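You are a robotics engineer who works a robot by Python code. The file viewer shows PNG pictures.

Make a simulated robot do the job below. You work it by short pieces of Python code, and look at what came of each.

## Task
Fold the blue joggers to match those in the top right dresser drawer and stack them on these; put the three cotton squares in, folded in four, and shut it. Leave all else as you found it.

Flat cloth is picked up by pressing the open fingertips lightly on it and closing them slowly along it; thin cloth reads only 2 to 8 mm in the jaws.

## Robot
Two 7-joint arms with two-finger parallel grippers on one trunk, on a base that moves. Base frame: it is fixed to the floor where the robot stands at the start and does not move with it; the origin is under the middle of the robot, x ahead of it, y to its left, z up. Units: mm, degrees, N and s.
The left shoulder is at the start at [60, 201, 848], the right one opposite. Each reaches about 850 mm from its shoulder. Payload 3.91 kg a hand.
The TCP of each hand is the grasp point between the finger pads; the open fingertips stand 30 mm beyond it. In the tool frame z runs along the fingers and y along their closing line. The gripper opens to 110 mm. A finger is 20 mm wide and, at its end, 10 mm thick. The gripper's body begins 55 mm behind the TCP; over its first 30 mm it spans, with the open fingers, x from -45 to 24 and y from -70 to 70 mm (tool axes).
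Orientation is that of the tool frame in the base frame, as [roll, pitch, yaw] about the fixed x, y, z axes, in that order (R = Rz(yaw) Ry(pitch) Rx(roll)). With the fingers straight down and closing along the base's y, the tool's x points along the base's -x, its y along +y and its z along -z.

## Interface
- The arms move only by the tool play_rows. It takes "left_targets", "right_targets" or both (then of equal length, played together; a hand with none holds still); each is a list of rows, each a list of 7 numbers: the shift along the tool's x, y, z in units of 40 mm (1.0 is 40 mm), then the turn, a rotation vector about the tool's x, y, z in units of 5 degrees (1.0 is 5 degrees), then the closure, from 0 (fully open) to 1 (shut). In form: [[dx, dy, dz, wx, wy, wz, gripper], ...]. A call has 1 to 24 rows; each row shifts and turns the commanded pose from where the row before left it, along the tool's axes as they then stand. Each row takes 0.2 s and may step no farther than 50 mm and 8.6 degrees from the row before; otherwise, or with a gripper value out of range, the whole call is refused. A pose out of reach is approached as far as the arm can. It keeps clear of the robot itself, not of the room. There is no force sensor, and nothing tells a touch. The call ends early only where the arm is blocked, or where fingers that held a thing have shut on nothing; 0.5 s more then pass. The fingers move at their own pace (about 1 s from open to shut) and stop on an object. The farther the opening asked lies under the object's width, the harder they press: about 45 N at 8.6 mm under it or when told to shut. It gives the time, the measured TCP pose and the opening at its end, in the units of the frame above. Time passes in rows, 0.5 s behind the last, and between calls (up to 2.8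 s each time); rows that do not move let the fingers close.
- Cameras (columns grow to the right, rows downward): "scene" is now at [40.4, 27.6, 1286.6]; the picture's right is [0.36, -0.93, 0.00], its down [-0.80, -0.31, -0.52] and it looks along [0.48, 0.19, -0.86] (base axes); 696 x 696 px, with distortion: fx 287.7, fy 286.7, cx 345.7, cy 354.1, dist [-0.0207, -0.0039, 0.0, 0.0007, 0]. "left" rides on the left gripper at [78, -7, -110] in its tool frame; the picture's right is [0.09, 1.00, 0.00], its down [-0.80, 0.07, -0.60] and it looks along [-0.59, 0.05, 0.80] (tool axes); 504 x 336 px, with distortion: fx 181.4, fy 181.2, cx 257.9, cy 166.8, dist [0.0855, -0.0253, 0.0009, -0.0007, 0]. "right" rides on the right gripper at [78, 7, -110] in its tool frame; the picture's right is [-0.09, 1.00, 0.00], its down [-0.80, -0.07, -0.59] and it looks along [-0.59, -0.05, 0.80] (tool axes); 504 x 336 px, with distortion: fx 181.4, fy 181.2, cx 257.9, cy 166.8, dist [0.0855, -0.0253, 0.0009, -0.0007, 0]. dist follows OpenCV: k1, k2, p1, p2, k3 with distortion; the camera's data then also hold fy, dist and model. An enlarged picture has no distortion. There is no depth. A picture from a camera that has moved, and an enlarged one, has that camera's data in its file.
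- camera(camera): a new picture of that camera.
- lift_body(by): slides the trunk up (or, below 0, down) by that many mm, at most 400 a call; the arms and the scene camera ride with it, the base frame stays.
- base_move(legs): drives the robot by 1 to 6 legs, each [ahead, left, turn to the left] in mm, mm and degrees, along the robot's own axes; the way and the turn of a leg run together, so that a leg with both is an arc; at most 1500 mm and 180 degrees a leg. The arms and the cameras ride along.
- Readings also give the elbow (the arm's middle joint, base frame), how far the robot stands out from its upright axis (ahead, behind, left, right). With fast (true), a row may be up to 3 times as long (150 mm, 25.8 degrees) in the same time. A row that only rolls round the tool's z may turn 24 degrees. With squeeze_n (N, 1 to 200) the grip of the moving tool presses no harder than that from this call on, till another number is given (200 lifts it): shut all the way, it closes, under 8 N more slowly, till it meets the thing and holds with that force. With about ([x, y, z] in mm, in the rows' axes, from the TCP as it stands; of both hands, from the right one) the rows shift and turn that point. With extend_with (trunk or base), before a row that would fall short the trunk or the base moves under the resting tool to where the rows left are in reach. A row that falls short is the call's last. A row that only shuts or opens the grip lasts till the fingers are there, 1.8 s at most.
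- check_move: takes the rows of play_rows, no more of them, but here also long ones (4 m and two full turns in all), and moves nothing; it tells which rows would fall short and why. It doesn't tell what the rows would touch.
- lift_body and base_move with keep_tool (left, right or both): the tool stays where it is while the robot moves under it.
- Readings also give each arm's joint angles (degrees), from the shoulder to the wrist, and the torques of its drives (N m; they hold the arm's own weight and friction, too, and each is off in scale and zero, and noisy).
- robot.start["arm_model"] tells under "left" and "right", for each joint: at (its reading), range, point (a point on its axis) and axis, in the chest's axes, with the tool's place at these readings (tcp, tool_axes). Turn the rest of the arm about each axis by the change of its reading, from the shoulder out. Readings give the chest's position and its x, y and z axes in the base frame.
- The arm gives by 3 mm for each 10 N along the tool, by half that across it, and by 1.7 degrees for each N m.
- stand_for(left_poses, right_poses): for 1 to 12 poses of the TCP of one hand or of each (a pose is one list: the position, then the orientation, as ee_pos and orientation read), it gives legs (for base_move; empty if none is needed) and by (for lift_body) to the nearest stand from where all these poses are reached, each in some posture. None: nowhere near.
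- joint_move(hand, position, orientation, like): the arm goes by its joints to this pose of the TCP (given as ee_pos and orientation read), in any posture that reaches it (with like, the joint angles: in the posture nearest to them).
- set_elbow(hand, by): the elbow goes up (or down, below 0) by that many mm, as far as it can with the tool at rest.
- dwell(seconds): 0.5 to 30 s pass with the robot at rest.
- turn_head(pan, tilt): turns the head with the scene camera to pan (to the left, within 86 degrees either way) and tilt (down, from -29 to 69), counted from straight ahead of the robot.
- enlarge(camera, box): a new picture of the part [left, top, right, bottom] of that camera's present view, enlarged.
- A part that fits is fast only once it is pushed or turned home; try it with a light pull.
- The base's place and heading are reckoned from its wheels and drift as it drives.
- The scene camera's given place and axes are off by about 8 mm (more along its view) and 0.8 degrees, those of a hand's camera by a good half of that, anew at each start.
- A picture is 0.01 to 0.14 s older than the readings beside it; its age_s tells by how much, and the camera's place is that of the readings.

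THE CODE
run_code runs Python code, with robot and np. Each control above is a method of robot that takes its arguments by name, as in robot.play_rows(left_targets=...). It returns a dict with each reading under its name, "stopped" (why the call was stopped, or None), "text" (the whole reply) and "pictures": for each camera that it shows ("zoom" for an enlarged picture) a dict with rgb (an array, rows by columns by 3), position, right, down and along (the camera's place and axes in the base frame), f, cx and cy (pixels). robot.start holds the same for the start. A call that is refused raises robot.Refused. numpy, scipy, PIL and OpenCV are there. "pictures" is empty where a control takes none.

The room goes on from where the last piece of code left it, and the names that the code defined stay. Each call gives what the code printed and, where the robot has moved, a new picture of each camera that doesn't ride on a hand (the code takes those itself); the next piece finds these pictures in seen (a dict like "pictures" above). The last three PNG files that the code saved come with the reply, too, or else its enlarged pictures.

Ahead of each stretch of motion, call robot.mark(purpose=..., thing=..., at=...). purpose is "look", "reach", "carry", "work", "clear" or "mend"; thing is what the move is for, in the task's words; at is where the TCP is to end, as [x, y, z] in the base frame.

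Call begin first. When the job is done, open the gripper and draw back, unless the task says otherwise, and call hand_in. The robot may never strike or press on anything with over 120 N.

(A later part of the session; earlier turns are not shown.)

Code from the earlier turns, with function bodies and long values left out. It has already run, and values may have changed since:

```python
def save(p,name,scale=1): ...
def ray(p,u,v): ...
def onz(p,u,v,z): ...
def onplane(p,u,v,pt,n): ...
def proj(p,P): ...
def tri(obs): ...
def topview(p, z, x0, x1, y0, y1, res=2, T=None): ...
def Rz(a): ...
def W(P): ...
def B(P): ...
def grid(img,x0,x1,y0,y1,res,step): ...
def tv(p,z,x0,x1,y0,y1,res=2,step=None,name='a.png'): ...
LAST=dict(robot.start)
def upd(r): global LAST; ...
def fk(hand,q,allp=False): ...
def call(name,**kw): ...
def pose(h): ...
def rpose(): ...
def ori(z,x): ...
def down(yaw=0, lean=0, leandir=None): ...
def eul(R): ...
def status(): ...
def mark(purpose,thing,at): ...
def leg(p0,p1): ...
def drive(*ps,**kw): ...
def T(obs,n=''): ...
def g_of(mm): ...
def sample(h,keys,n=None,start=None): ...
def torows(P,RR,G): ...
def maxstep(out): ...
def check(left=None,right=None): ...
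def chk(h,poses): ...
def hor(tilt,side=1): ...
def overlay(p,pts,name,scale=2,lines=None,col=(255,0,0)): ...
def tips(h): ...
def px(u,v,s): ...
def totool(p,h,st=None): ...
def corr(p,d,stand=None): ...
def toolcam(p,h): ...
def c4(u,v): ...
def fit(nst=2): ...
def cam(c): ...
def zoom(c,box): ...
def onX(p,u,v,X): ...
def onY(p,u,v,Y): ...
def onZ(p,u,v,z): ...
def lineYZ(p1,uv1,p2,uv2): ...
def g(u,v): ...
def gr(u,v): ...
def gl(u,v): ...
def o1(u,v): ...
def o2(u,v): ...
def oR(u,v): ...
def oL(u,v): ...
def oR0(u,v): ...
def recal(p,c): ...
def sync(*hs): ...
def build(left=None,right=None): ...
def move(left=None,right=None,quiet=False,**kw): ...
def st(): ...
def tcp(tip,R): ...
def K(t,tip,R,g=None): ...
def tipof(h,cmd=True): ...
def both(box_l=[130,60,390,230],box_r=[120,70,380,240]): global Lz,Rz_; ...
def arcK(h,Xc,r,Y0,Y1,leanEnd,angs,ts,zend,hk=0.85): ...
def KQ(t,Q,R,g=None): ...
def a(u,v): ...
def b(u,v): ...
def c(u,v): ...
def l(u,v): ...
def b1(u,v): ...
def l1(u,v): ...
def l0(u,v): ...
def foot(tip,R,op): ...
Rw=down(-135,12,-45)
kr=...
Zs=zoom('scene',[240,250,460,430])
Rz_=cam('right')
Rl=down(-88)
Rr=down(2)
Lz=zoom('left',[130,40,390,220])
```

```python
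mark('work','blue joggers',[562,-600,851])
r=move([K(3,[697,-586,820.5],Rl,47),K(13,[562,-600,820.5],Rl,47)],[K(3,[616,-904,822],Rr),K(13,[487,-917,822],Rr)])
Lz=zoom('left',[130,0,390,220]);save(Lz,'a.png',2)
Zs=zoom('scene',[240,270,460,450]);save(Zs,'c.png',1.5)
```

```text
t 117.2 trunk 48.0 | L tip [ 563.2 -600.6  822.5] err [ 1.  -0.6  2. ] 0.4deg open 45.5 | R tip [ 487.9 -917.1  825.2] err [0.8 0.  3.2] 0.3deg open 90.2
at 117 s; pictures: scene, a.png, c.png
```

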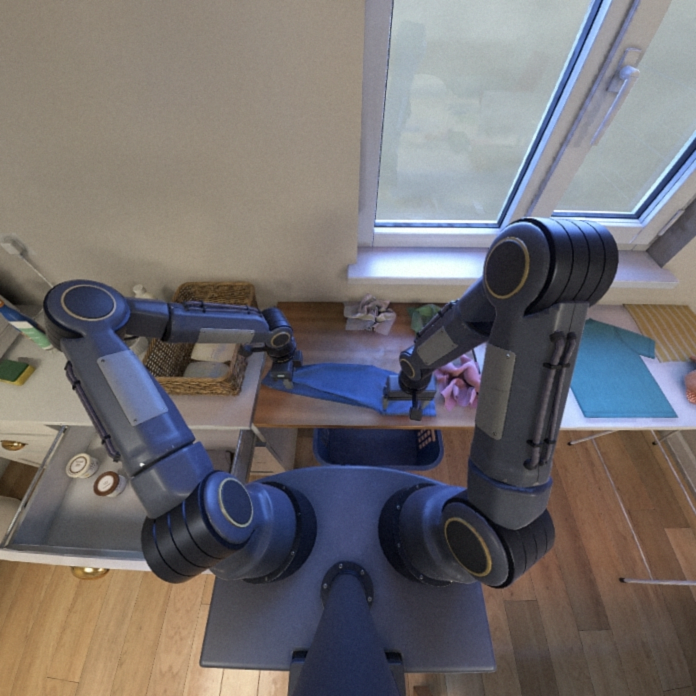

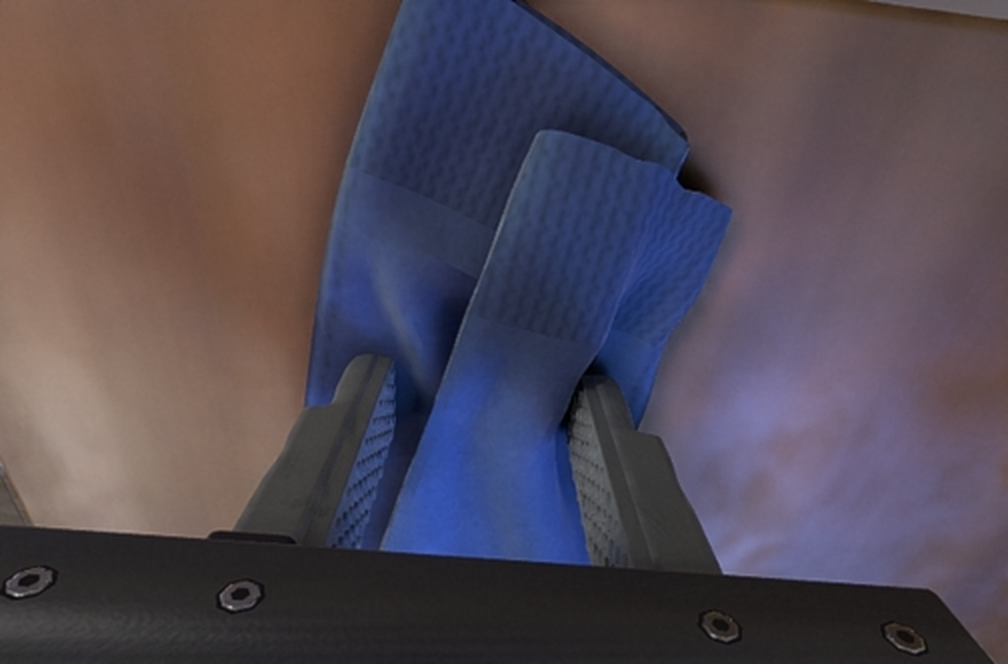

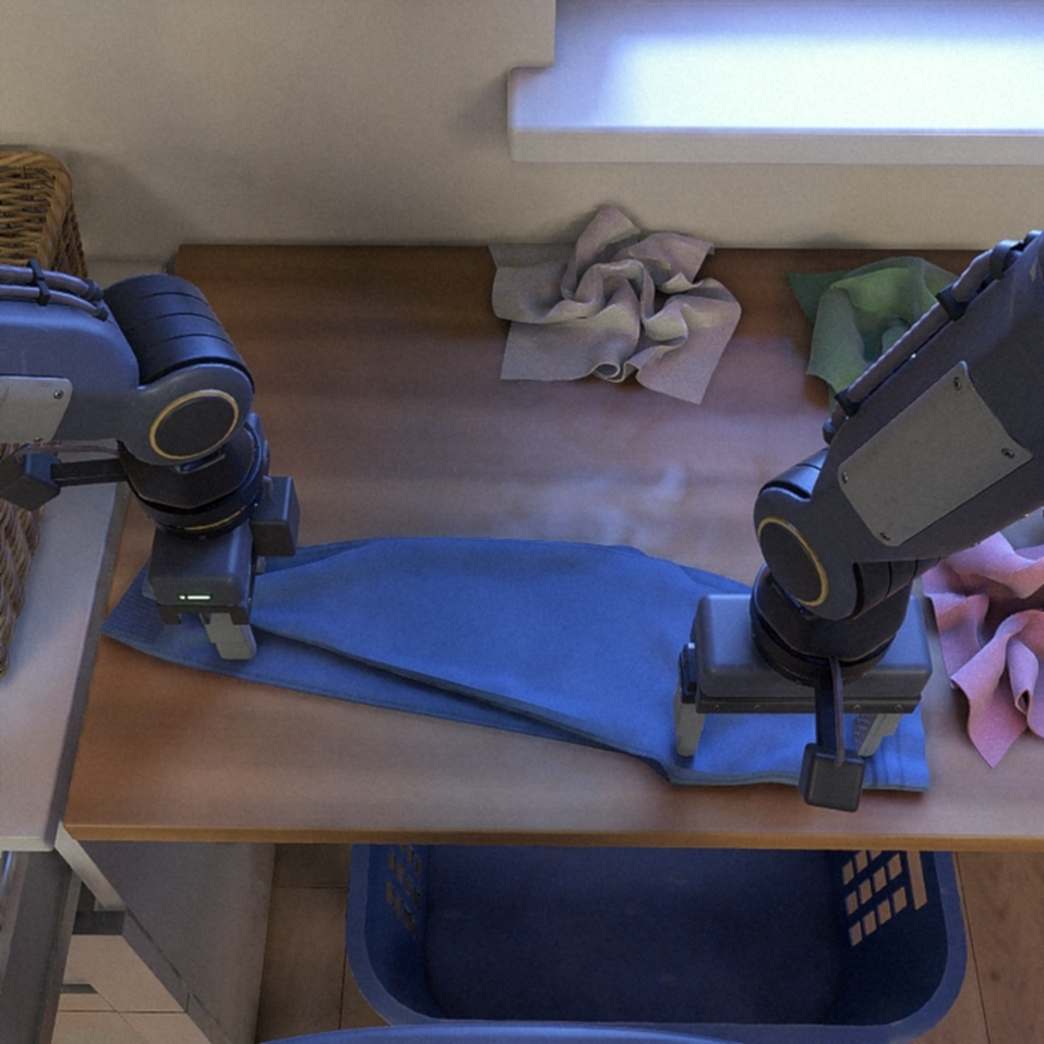

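```python
mark('reach','blue joggers',[580,-563,870])
kl=[K(3,[562,-600,821],Rl,66),K(6,[565,-598,850],down(-75),60),K(17,[580,-565,848],down(0),28)]
check(kl)
r=move(kl)
Lz=zoom('left',[130,40,390,220]);overlay(Lz,[],'a.png',2,foot([580,-565,824],down(0),28))
Zs=zoom('scene',[240,270,460,450]);save(Zs,'c.png',1.5)
```

```text
{'left': (np.float64(14.0), np.float64(8.5))}
every row is in reach
t 121.3 trunk 48.0 | L tip [ 580.2 -564.8  848.3] err [0.2 0.2 0.3] 0.1deg open 28.1 | R tip [ 487.1 -916.8  825.4] err [0.1 0.4 3.4] 0.4deg open 90.5
at 121 s; pictures: scene, a.png, c.png
```

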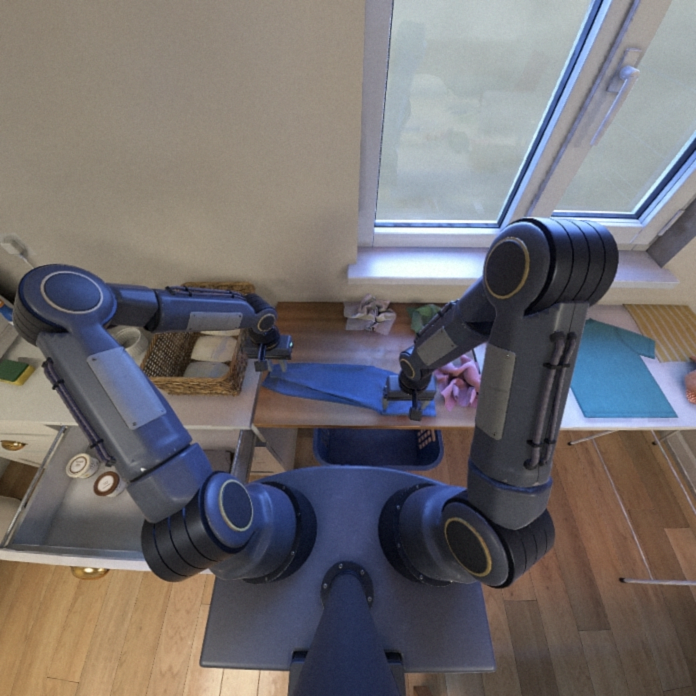

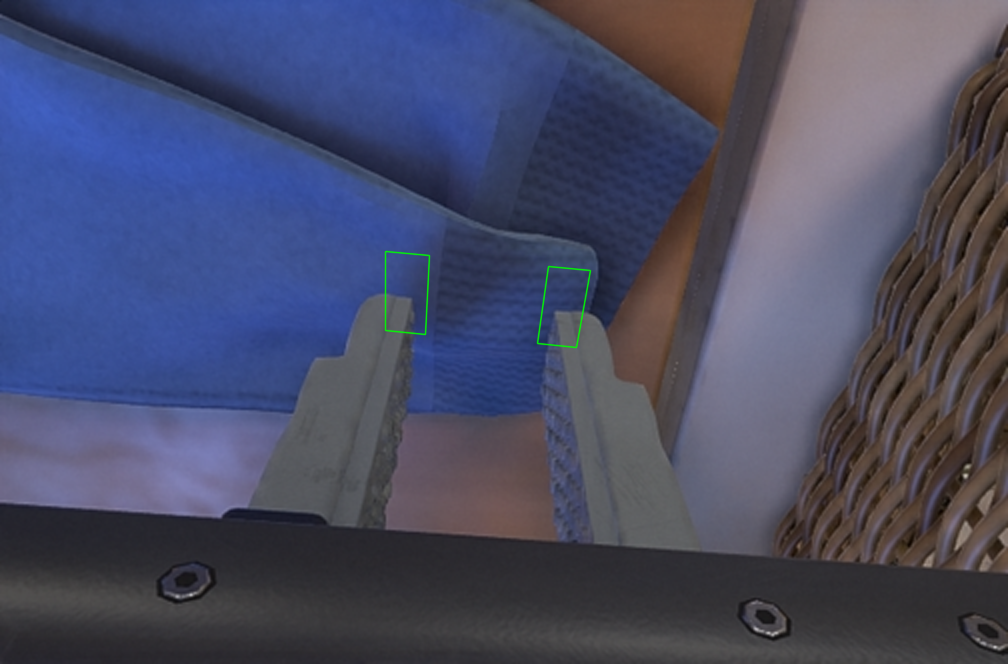

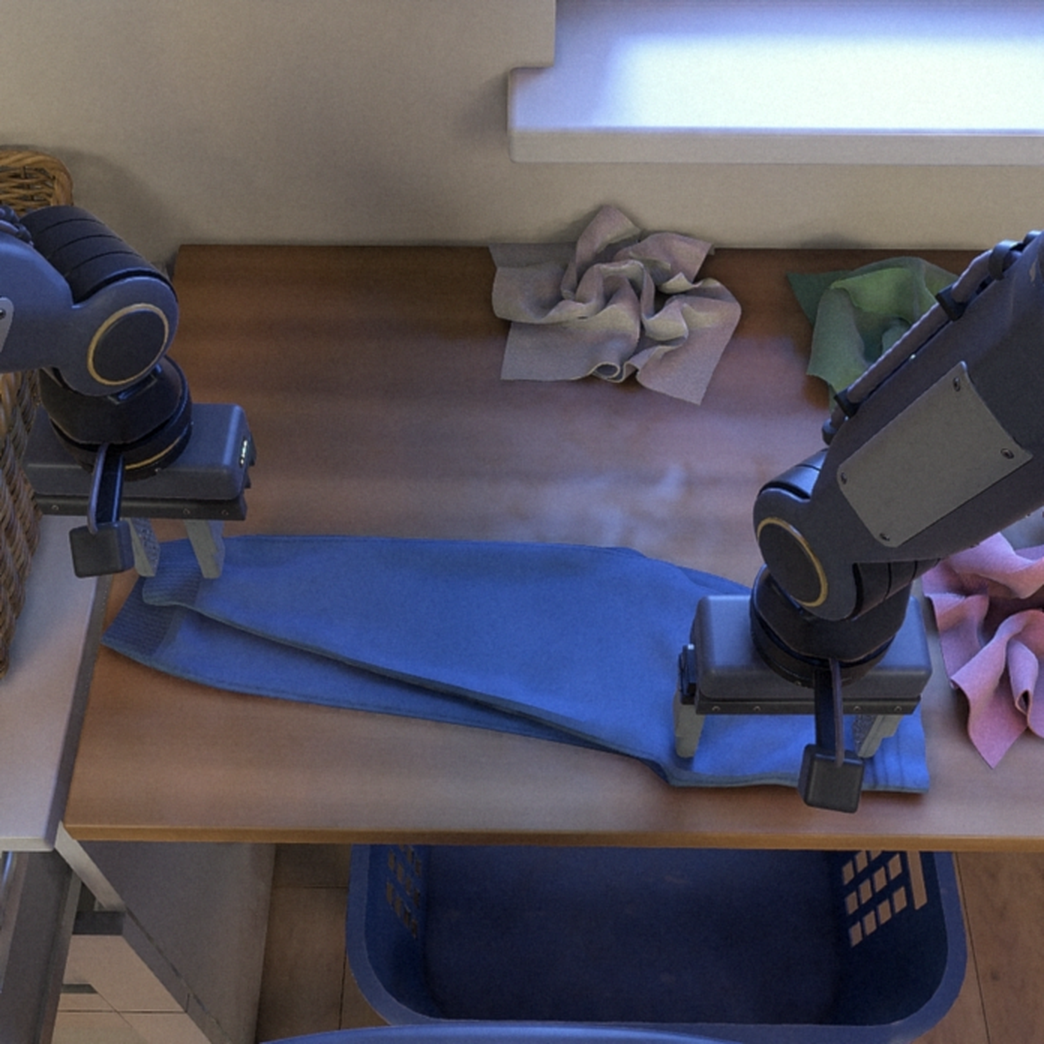

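```python
print('bottom',[onZ(Lz,*px(u,v,2),823) for u,v in[(718,130),(610,330),(530,0)]])
print('top outer',[onZ(Lz,*px(u,v,2),823) for u,v in[(0,393),(290,412),(450,414),(540,412)]])
print('top inner',[onZ(Lz,*px(u,v,2),832) for u,v in[(0,15),(290,138),(450,215),(594,248)]])
tv(Zs,824,420,700,-900,-480,0.4,25,'a.png');
```

```text
bottom [array([ 537.8, -519.5,  823. ]), array([ 585.1, -533.2,  823. ]), array([ 519.2, -561.7,  823. ])]
top outer [array([ 618.5, -690.7,  823. ]), array([ 617.2, -614.7,  823. ]), array([ 613.7, -571.6,  823. ]), array([ 610.7, -547.3,  823. ])]
top inner [array([ 530.5, -657.5,  832. ]), array([ 546.1, -606.9,  832. ]), array([ 558.1, -574.3,  832. ]), array([ 562.1, -542.5,  832. ])]
at 121 s; pictures: a.png
```

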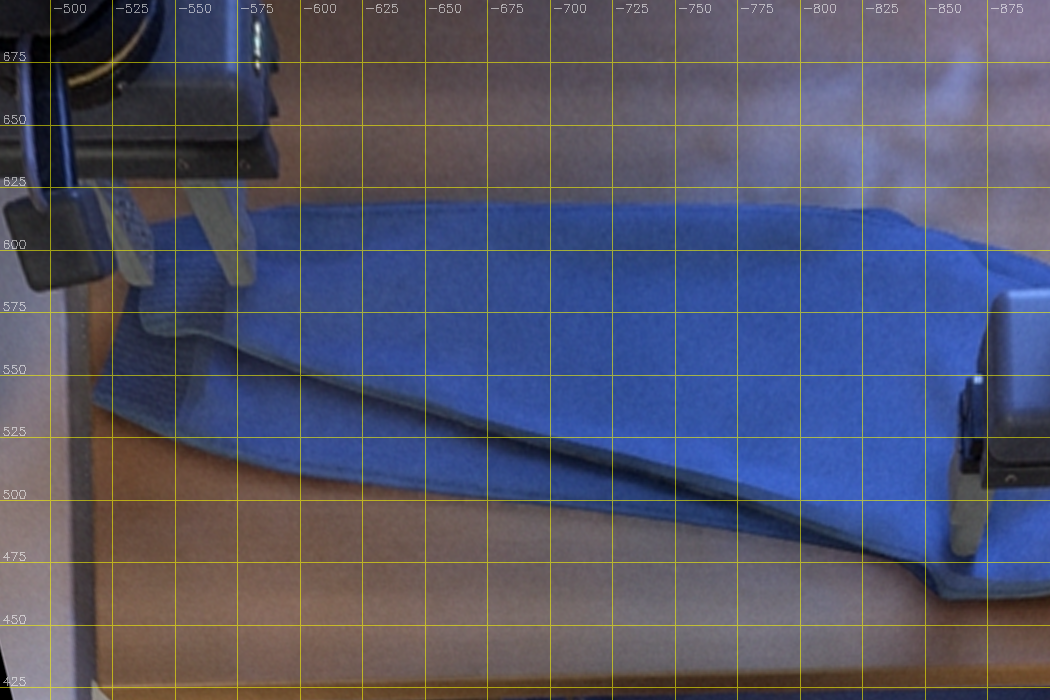

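```python
mark('mend','blue joggers',[607,-563,851])
Rl=down(0)
r=move([K(3,[604,-563,840],Rl,27),K(6,[607,-563,819.5],Rl,27)],quiet=True)
r=move([K(3,[607,-563,819.5],Rl,9),K(4,[607,-563,819.5],Rl,0),K(5,[607,-563,819.8],Rl,0)])
Lz=zoom('left',[130,40,390,220]);save(Lz,'a.png',2)
if LAST['left_opening']>1.5:
    mark('mend','blue joggers',[540,-562,905])
    r=move([K(4,[598,-567,862],Rl),K(10,[540,-562,876],Rl)])
    Lz=zoom('left',[60,0,450,230]);save(Lz,'b.png',2);Zs=zoom('scene',[240,270,460,450]);save(Zs,'c.png',1.5)
```

```text
t 130.1 trunk 48.0 | L tip [ 607.9 -563.9  822.4] err [ 0.7 -0.9  2.6] 0.4deg open 4.4 | R tip [ 486.9 -916.9  825.4] err [-0.   0.3  3.4] 0.3deg open 90.5 
t 132.7 trunk 48.0 | L tip [ 540.1 -561.9  876. ] err [-0.   0.2 -0. ] 0.2deg open 2.9 | R tip [ 486.9 -916.9  825.4] err [-0.   0.3  3.4] 0.4deg open 90.5
at 133 s; pictures: scene, a.png, b.png, c.png
```

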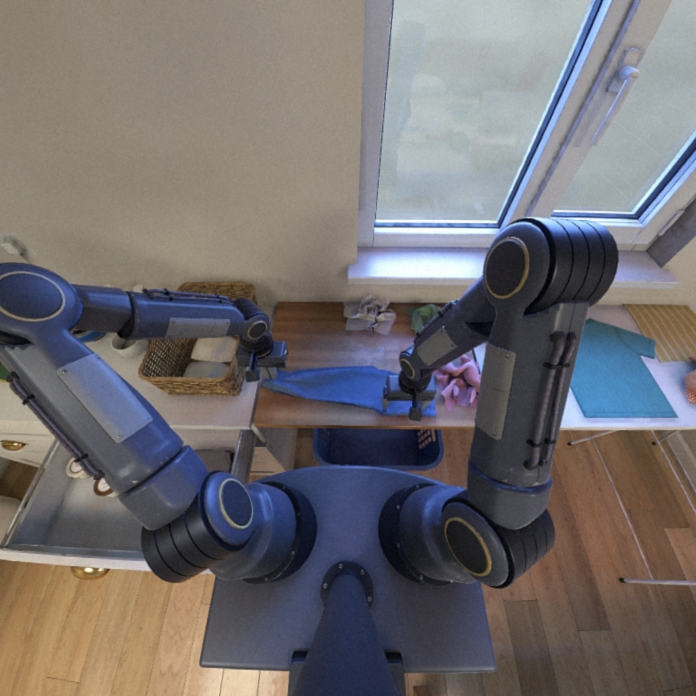

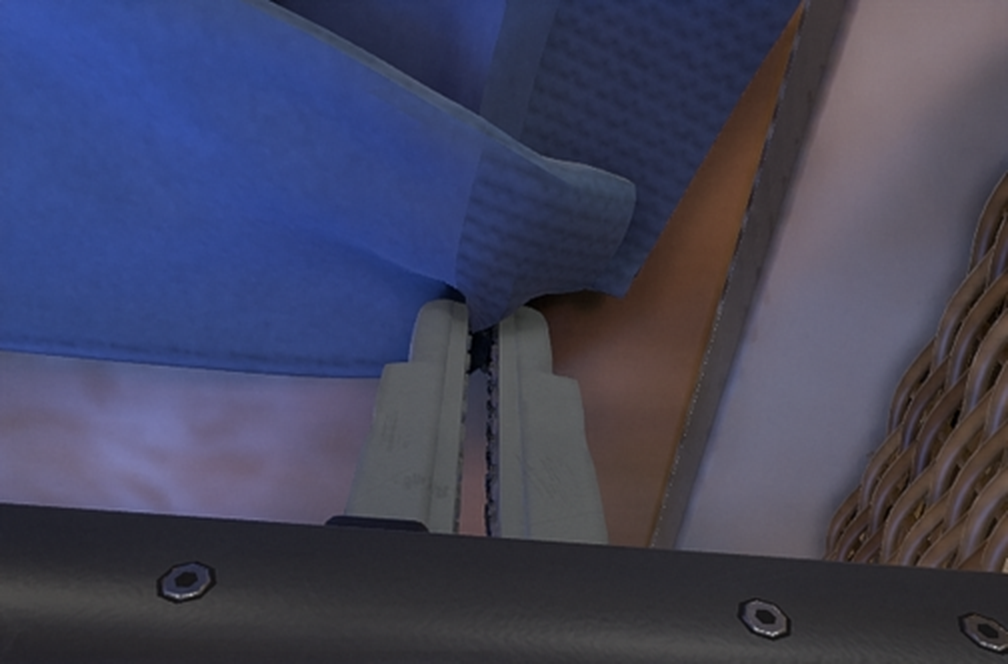

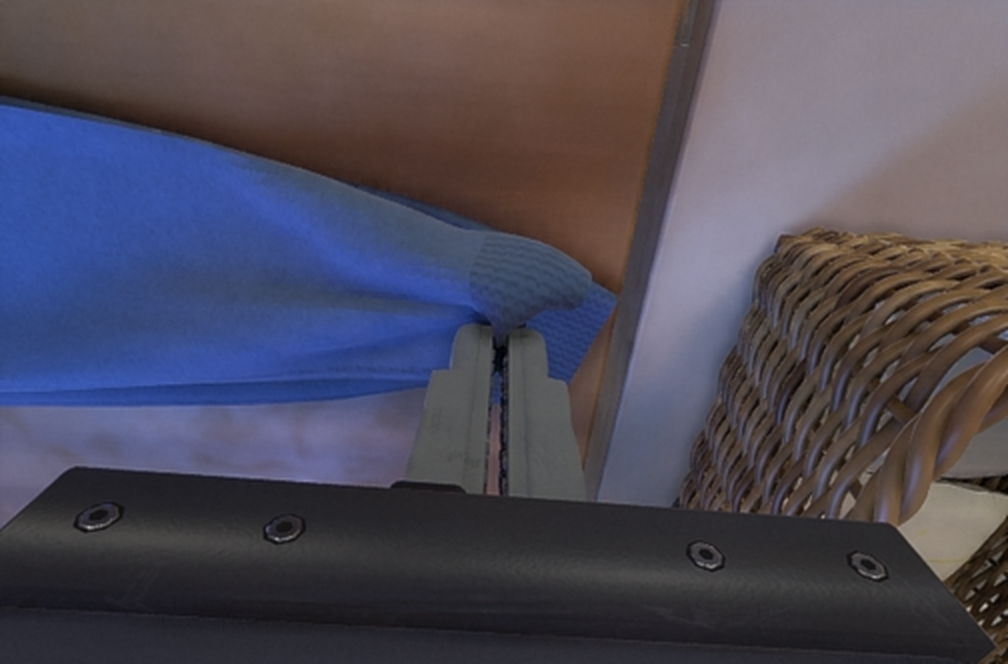

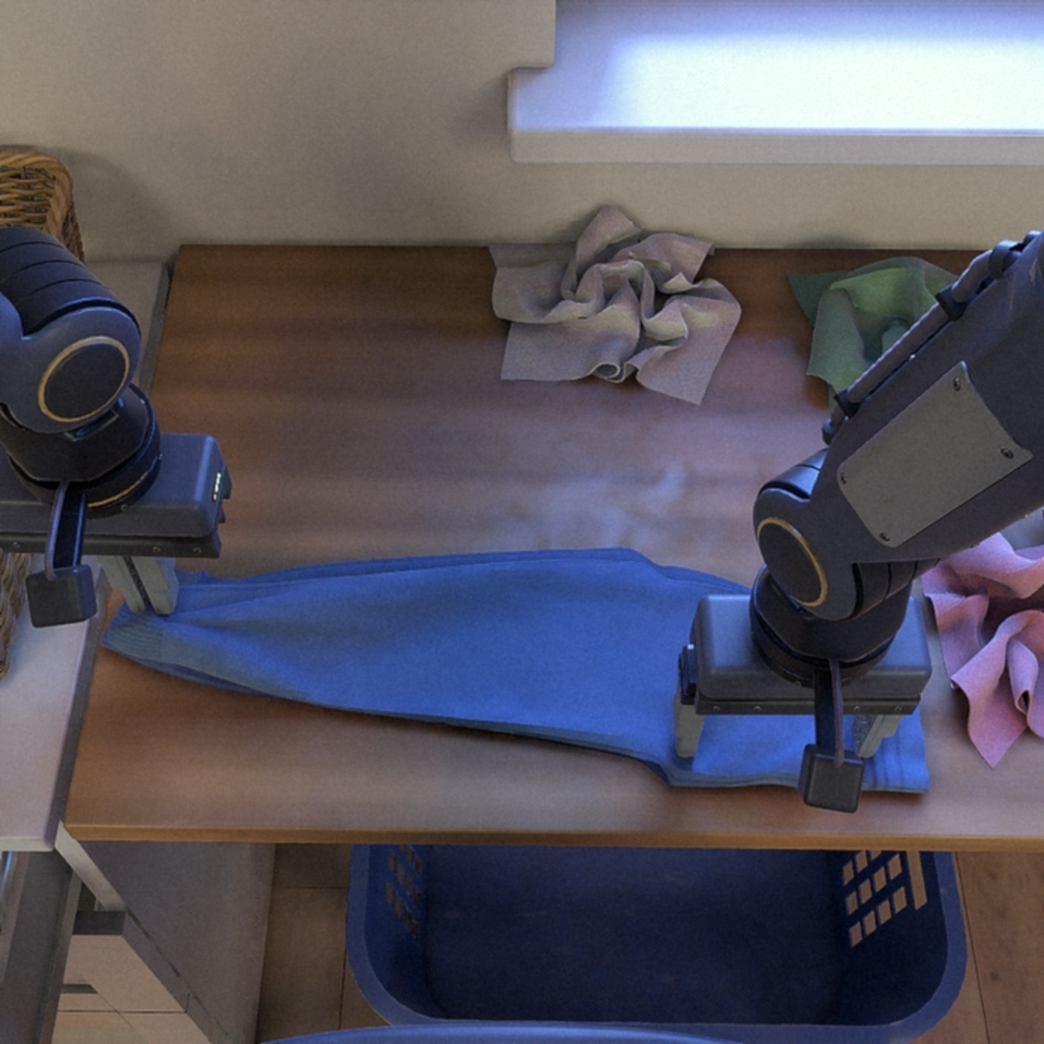

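```python
mark('mend','blue joggers',[574,-556,856])
r=move([K(3,[556,-558,856],Rl),K(7,[574,-556,827],Rl)],quiet=True)
mark('reach','blue joggers',[556,-556,878])
r=move([K(3,[574,-556,826],Rl,28),K(6,[572,-556,846],Rl,28),K(9,[556,-556,850],Rl,28)])
Lz=zoom('left',[130,40,390,220]);overlay(Lz,[],'a.png',2,foot([556,-556,824],down(0),28))
Zs=zoom('scene',[240,270,460,450]);save(Zs,'c.png',1.5)
```

```text
t 137.4 trunk 48.0 | L tip [ 555.9 -556.4  850.2] err [-0.1 -0.3  0.2] 0.2deg open 27.8 | R tip [ 486.8 -916.9  825.4] err [-0.1  0.3  3.4] 0.4deg open 90.5
at 137 s; pictures: scene, a.png, c.png
```

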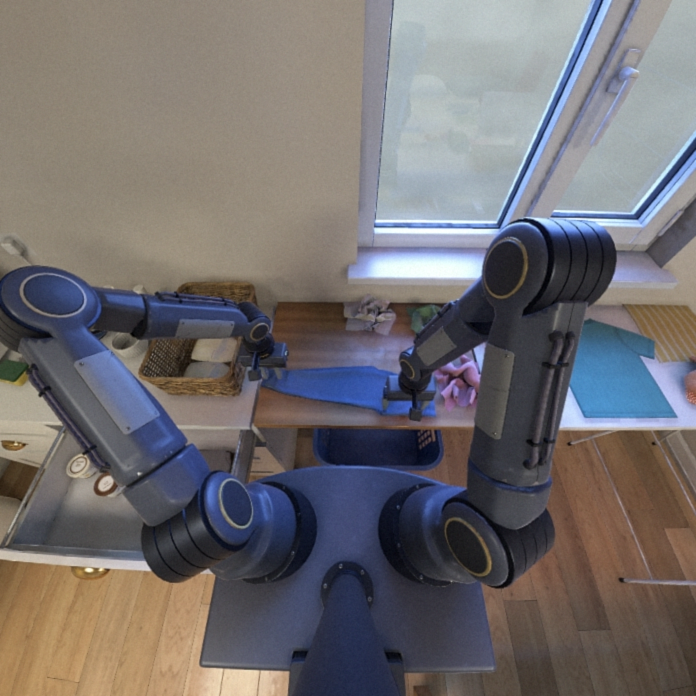

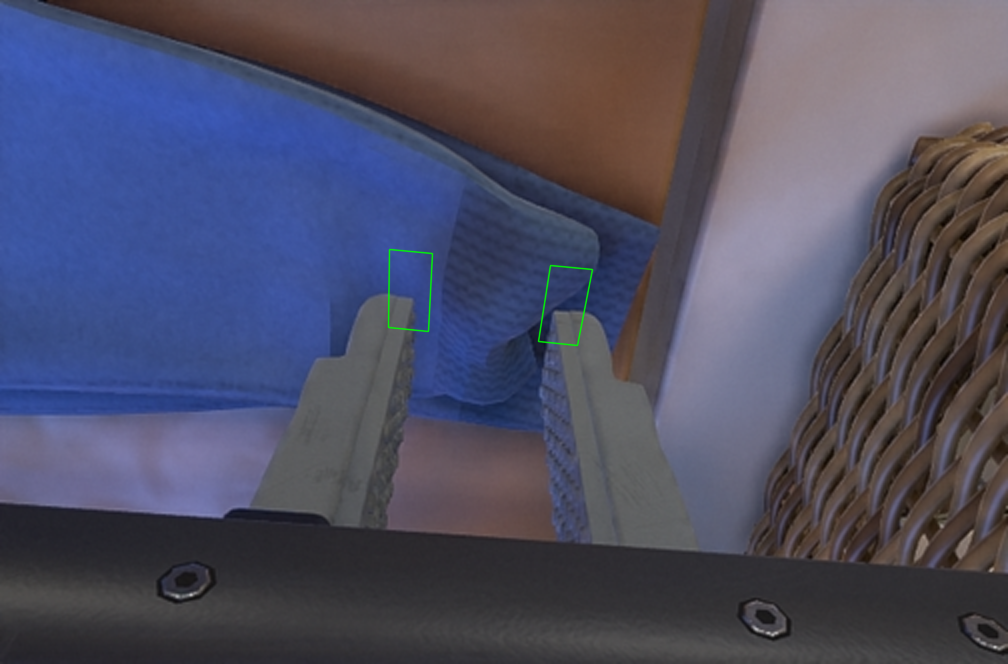

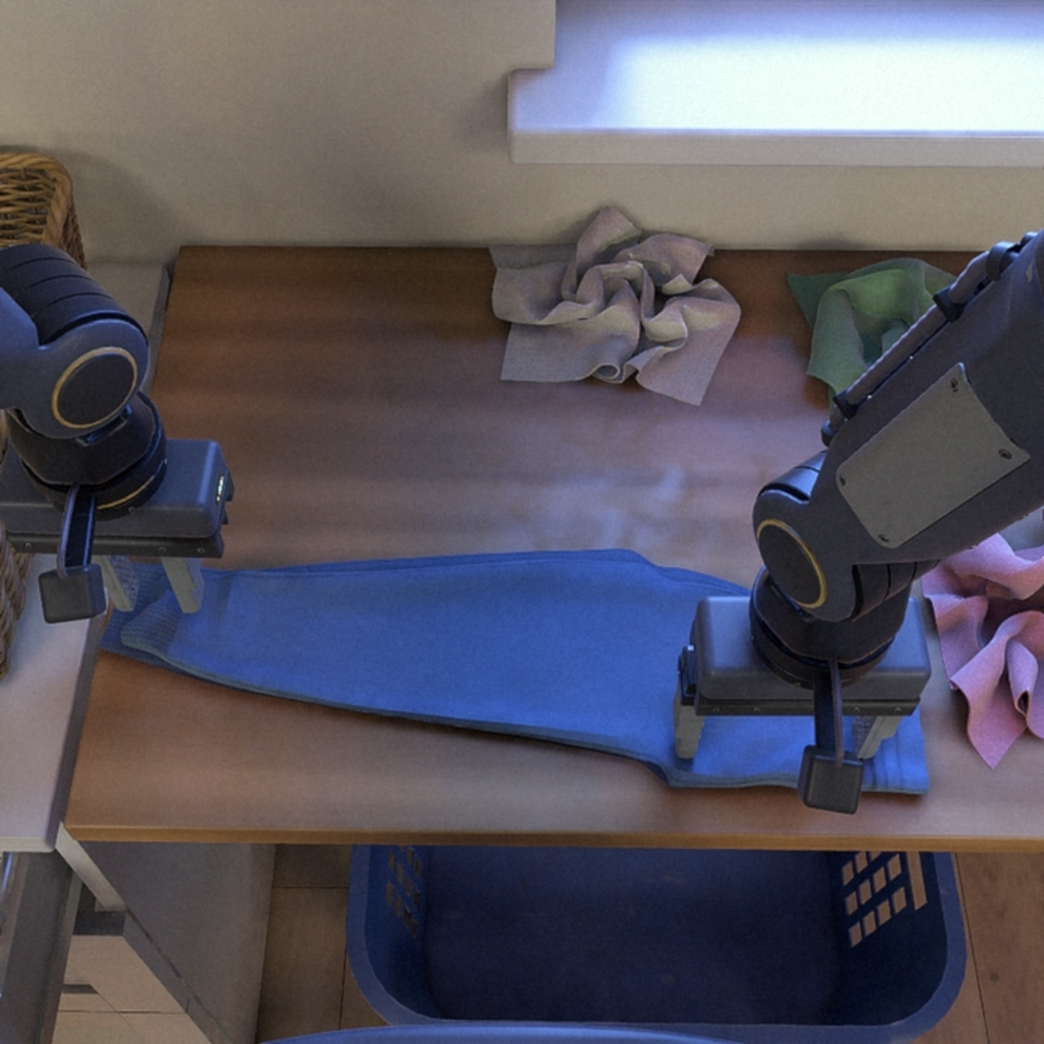

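```python
print('waist end',onZ(Zs,*px(928,793,1.5),826),'crotch',onZ(Zs,*px(670,786,1.5),826),'notch',onZ(Zs,*px(630,549,1.5),824))
mark('reach','blue joggers cuffs',[553,-555,852])
r=move([K(4,[553,-555,821],Rl,30)],quiet=True)
r=move([K(3,[553,-555,821],Rl,10),K(4,[553,-555,821],Rl,0),K(5,[553,-555,821.3],Rl,0)])
Lz=zoom('left',[130,40,390,220]);save(Lz,'a.png',2)
```

```text
waist end [  460.7 -1000.1   826. ] crotch [ 459.7 -856.2  826. ] notch [ 616.2 -836.1  824. ]
t 141.6 trunk 48.0 | L tip [ 554.1 -555.5  824.4] err [ 1.  -0.4  3.1] 0.3deg open 3.9 | R tip [ 486.9 -916.9  825.3] err [-0.1  0.2  3.3] 0.3deg open 90.5
at 142 s; pictures: scene, a.png
```

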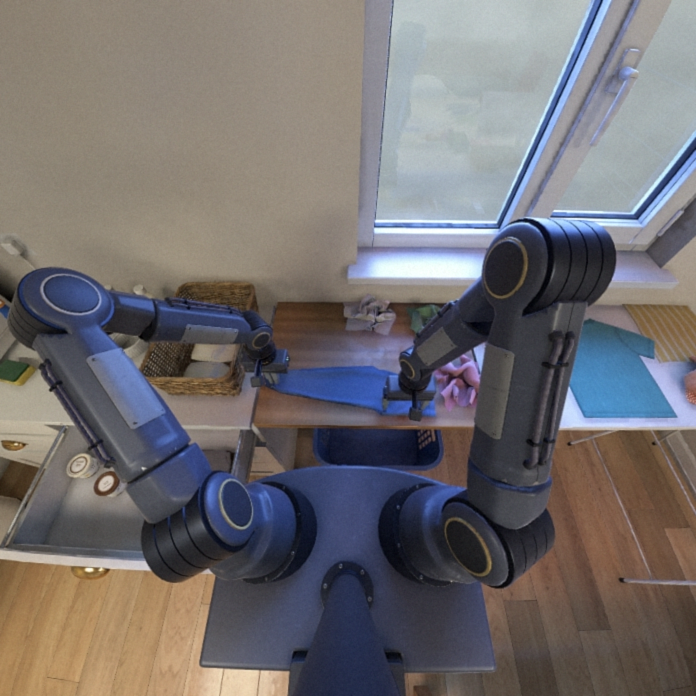

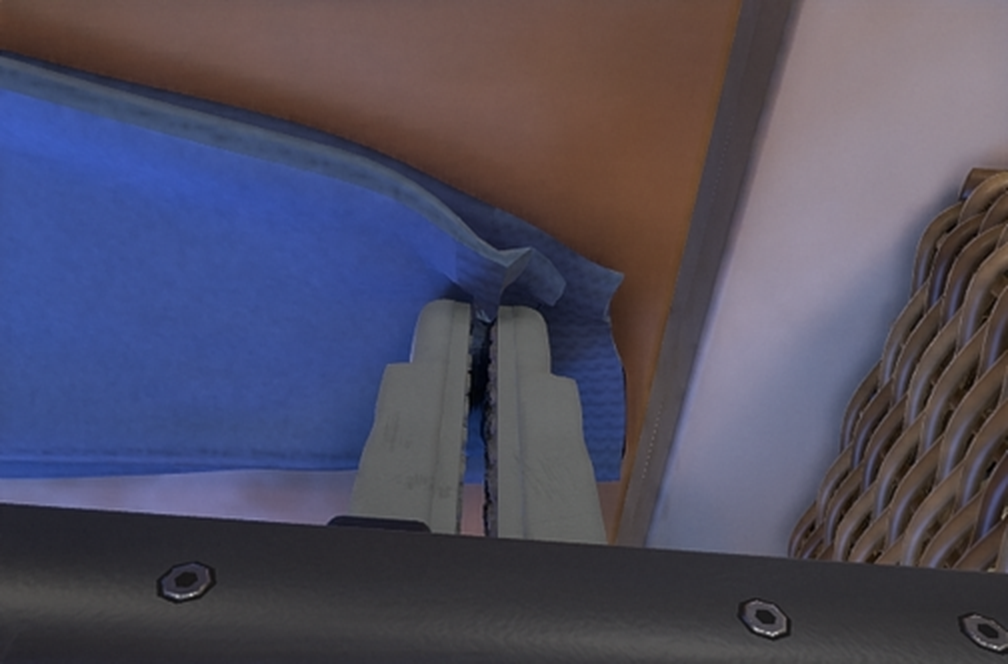

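```python
mark('work','blue joggers',[553,-650,925])
kl=[K(3,[553,-566,856],down(0,4,90)),K(9,[553,-635,896],down(0,22,90))]
kr=[K(3,[487,-920,850],down(2),90),K(9,[500,-1075,925],down(2),34)]
check(kl,kr)
r=move(kl,kr)
Lz=zoom('left',[60,0,450,230]);save(Lz,'a.png',2);Zs=zoom('scene',[240,270,460,450]);save(Zs,'c.png',1.5)
```

```text
{'left': (np.float64(18.3), np.float64(3.8)), 'right': (np.float64(38.6), np.float64(0.0))}
every row is in reach
t 144.5 trunk 48.0 | L tip [ 553.2 -634.5  895.5] err [ 0.1  0.6 -0.4] 0.3deg open 3.6 | R tip [  498.8 -1075.6   926.2] err [-1.3 -0.6  1.2] 0.2deg open 34.3
at 145 s; pictures: scene, a.png, c.png
```

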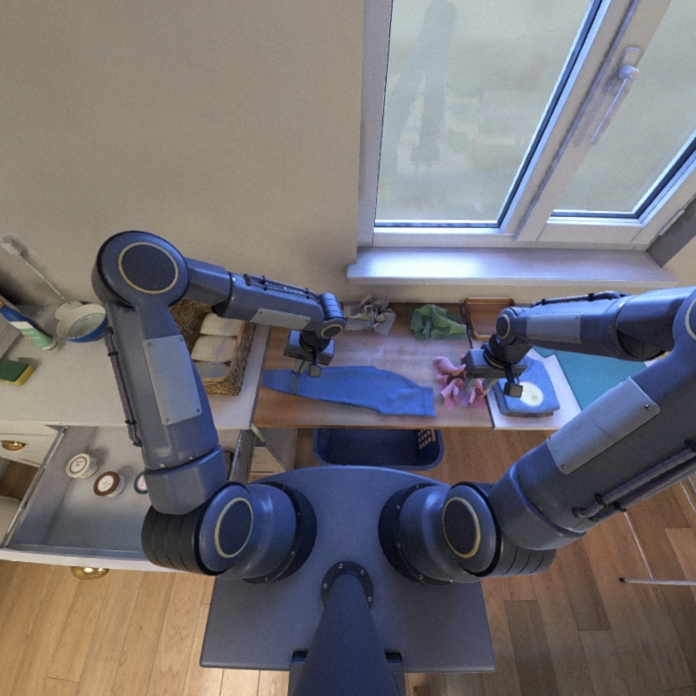

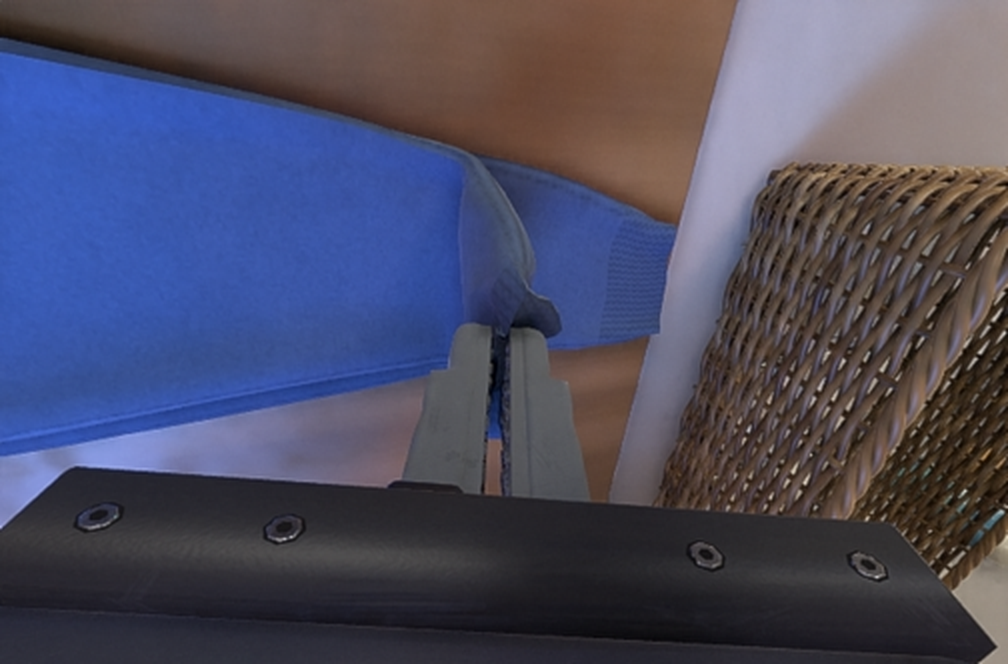

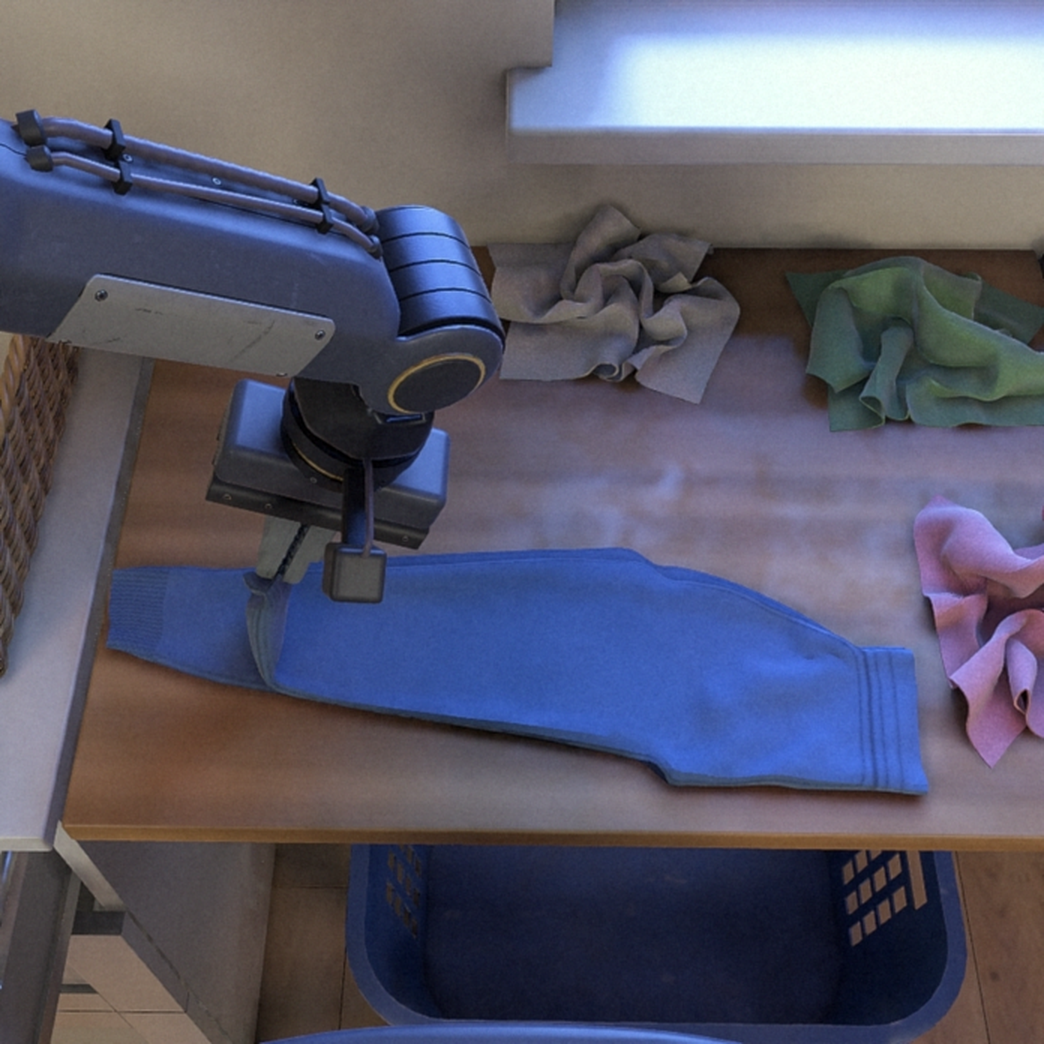

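```python
mark('work','blue joggers',[553,-755,855])
kl=[K(4,[553,-692,882],down(0,35,90)),K(9,[553,-733,837],down(0,45,90))]
check(kl)
r=move(kl)
Lz=zoom('left',[60,0,450,230]);save(Lz,'a.png',2)
mark('clear','blue joggers',[555,-560,880])
kl=[K(3,[553,-742,842],down(0,38,90),26),K(6,[553,-765,842],down(0,30,90),26),K(10,[553,-750,890],down(0,22,90),30),K(19,[556,-580,880],down(0,3,90),30),K(23,[557,-553,850],down(0),30)]
check(kl)
r=move(kl)
Lz=zoom('left',[60,0,450,230]);overlay(Lz,[],'b.png',2,foot([557,-553,822],down(0),30));Zs=zoom('scene',[240,270,460,450]);save(Zs,'c.png',1.5)
```

```text
{'left': (np.float64(19.4), np.float64(3.9))}
every row is in reach
t 146.7 trunk 48.0 | L tip [ 553.5 -732.7  836.3] err [ 0.5  0.2 -0.8] 0.2deg open 3.6 | R tip [  498.9 -1075.4   925.6] err [-1.3 -0.4  0.6] 0.2deg open 34.3 
{'left': (np.float64(25.7), np.float64(2.8))}
every row is in reach
t 151.7 trunk 48.0 | L tip [ 557.5 -552.1  849.6] err [ 0.5  0.8 -0.4] 0.3deg open 28.6 | R tip [  498.8 -1074.8   926.2] err [-1.3  0.3  1.2] 0.3deg open 34.3
at 152 s; pictures: scene, a.png, b.png, c.png
```

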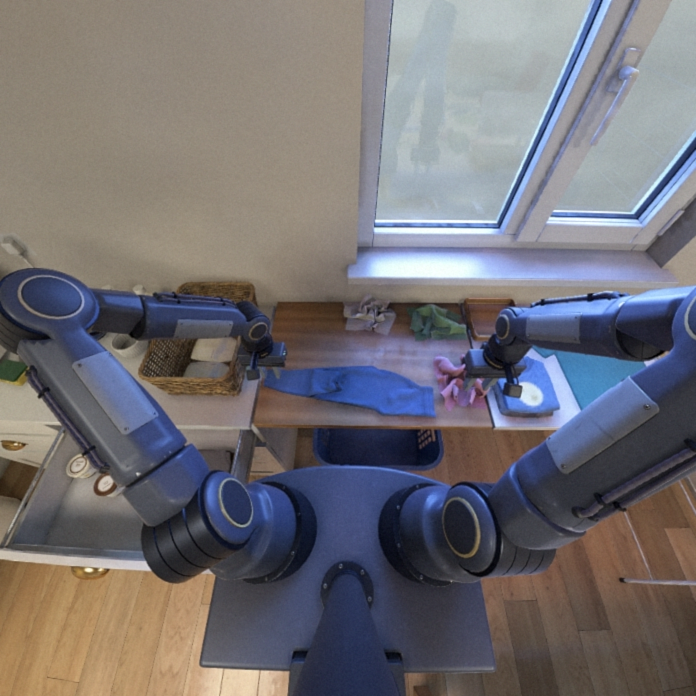

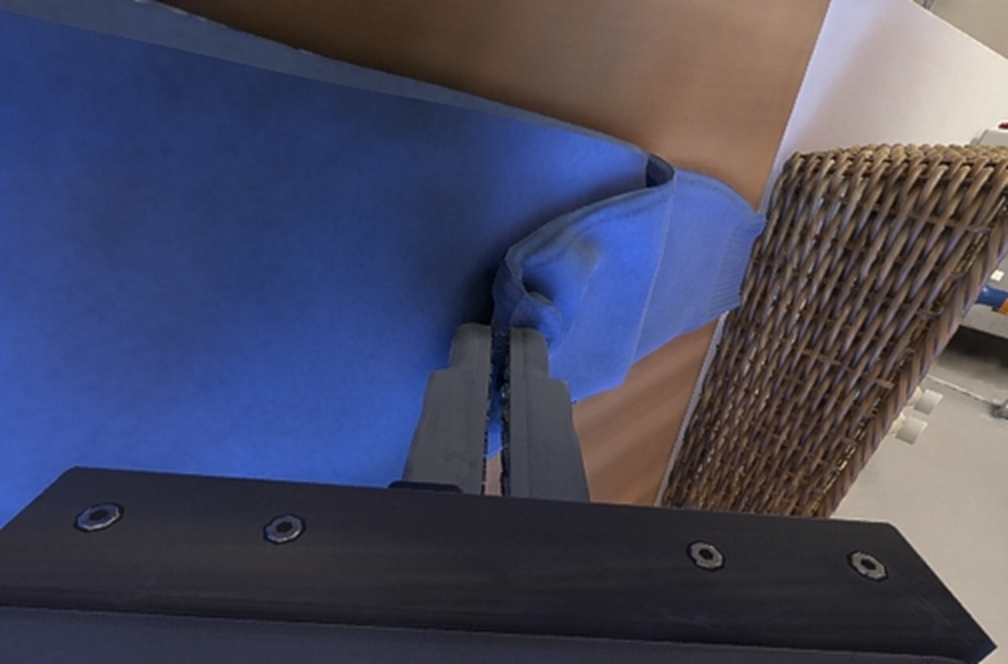

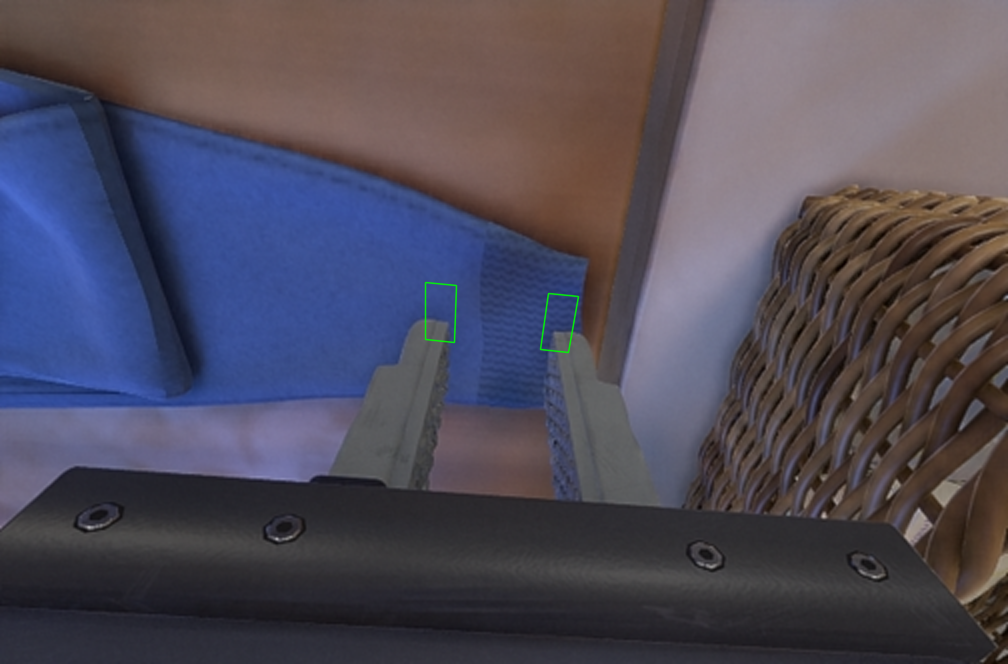

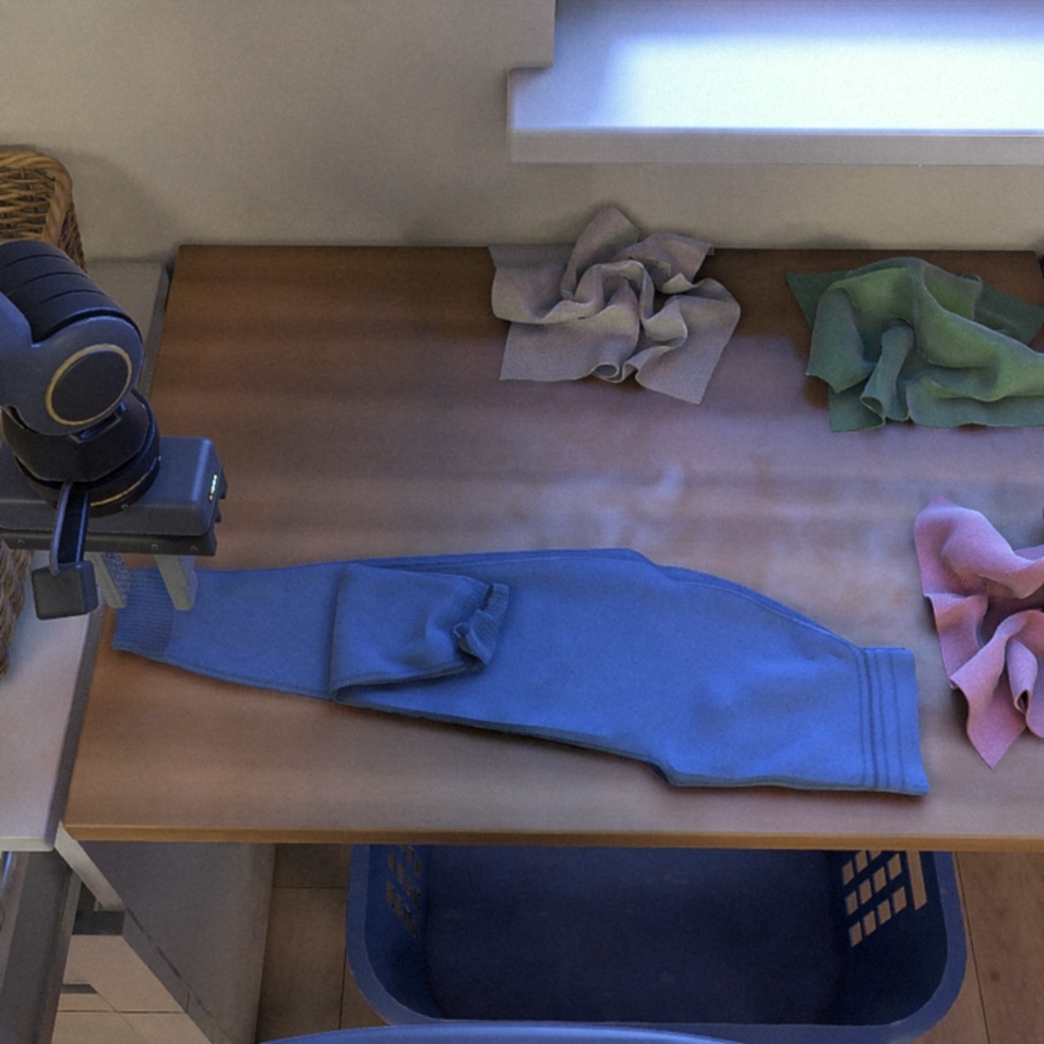

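```python
print('fold2',onZ(Zs,*px(331,695,1.5),828),onZ(Zs,*px(341,570,1.5),828),'cuff',onZ(Zs,*px(505,600,1.5),832))
mark('reach','blue joggers cuffs',[559,-553,851])
r=move([K(4,[559,-553,819.5],Rl,28)],quiet=True)
r=move([K(3,[559,-561,819.5],Rl,9),K(4,[559,-564,819.5],Rl,0),K(5,[559,-564,819.8],Rl,0)])
if LAST['left_opening']>1.5:
    mark('work','blue joggers',[553,-745,860])
    kl=[K(3,[558,-573,852],down(0,5,90)),K(8,[556,-630,890],down(0,22,90)),K(12,[555,-682,880],down(0,36,90)),K(16,[555,-718,843],down(0,46,90))]
    r=move(kl)
    Lz=zoom('left',[60,0,450,230]);save(Lz,'a.png',2);Zs=zoom('scene',[240,270,460,450]);save(Zs,'c.png',1.5)
```

```text
fold2 [ 507.5 -660.6  828. ] [ 591.9 -657.6  828. ] cuff [ 572.  -759.8  832. ]
t 154.0 trunk 48.0 | L tip [ 560.7 -561.7  822.4] err [1.6 2.2 2.6] 0.3deg open 2.6 | R tip [  498.9 -1074.7   926. ] err [-1.3  0.4  1. ] 0.3deg open 34.3 
t 157.7 trunk 48.0 | L tip [ 555.8 -717.6  842.9] err [ 0.8  0.4 -0. ] 0.1deg open 2.1 | R tip [  498.7 -1075.6   925.8] err [-1.4 -0.5  0.8] 0.2deg open 34.3
at 158 s; pictures: scene, a.png, c.png
```

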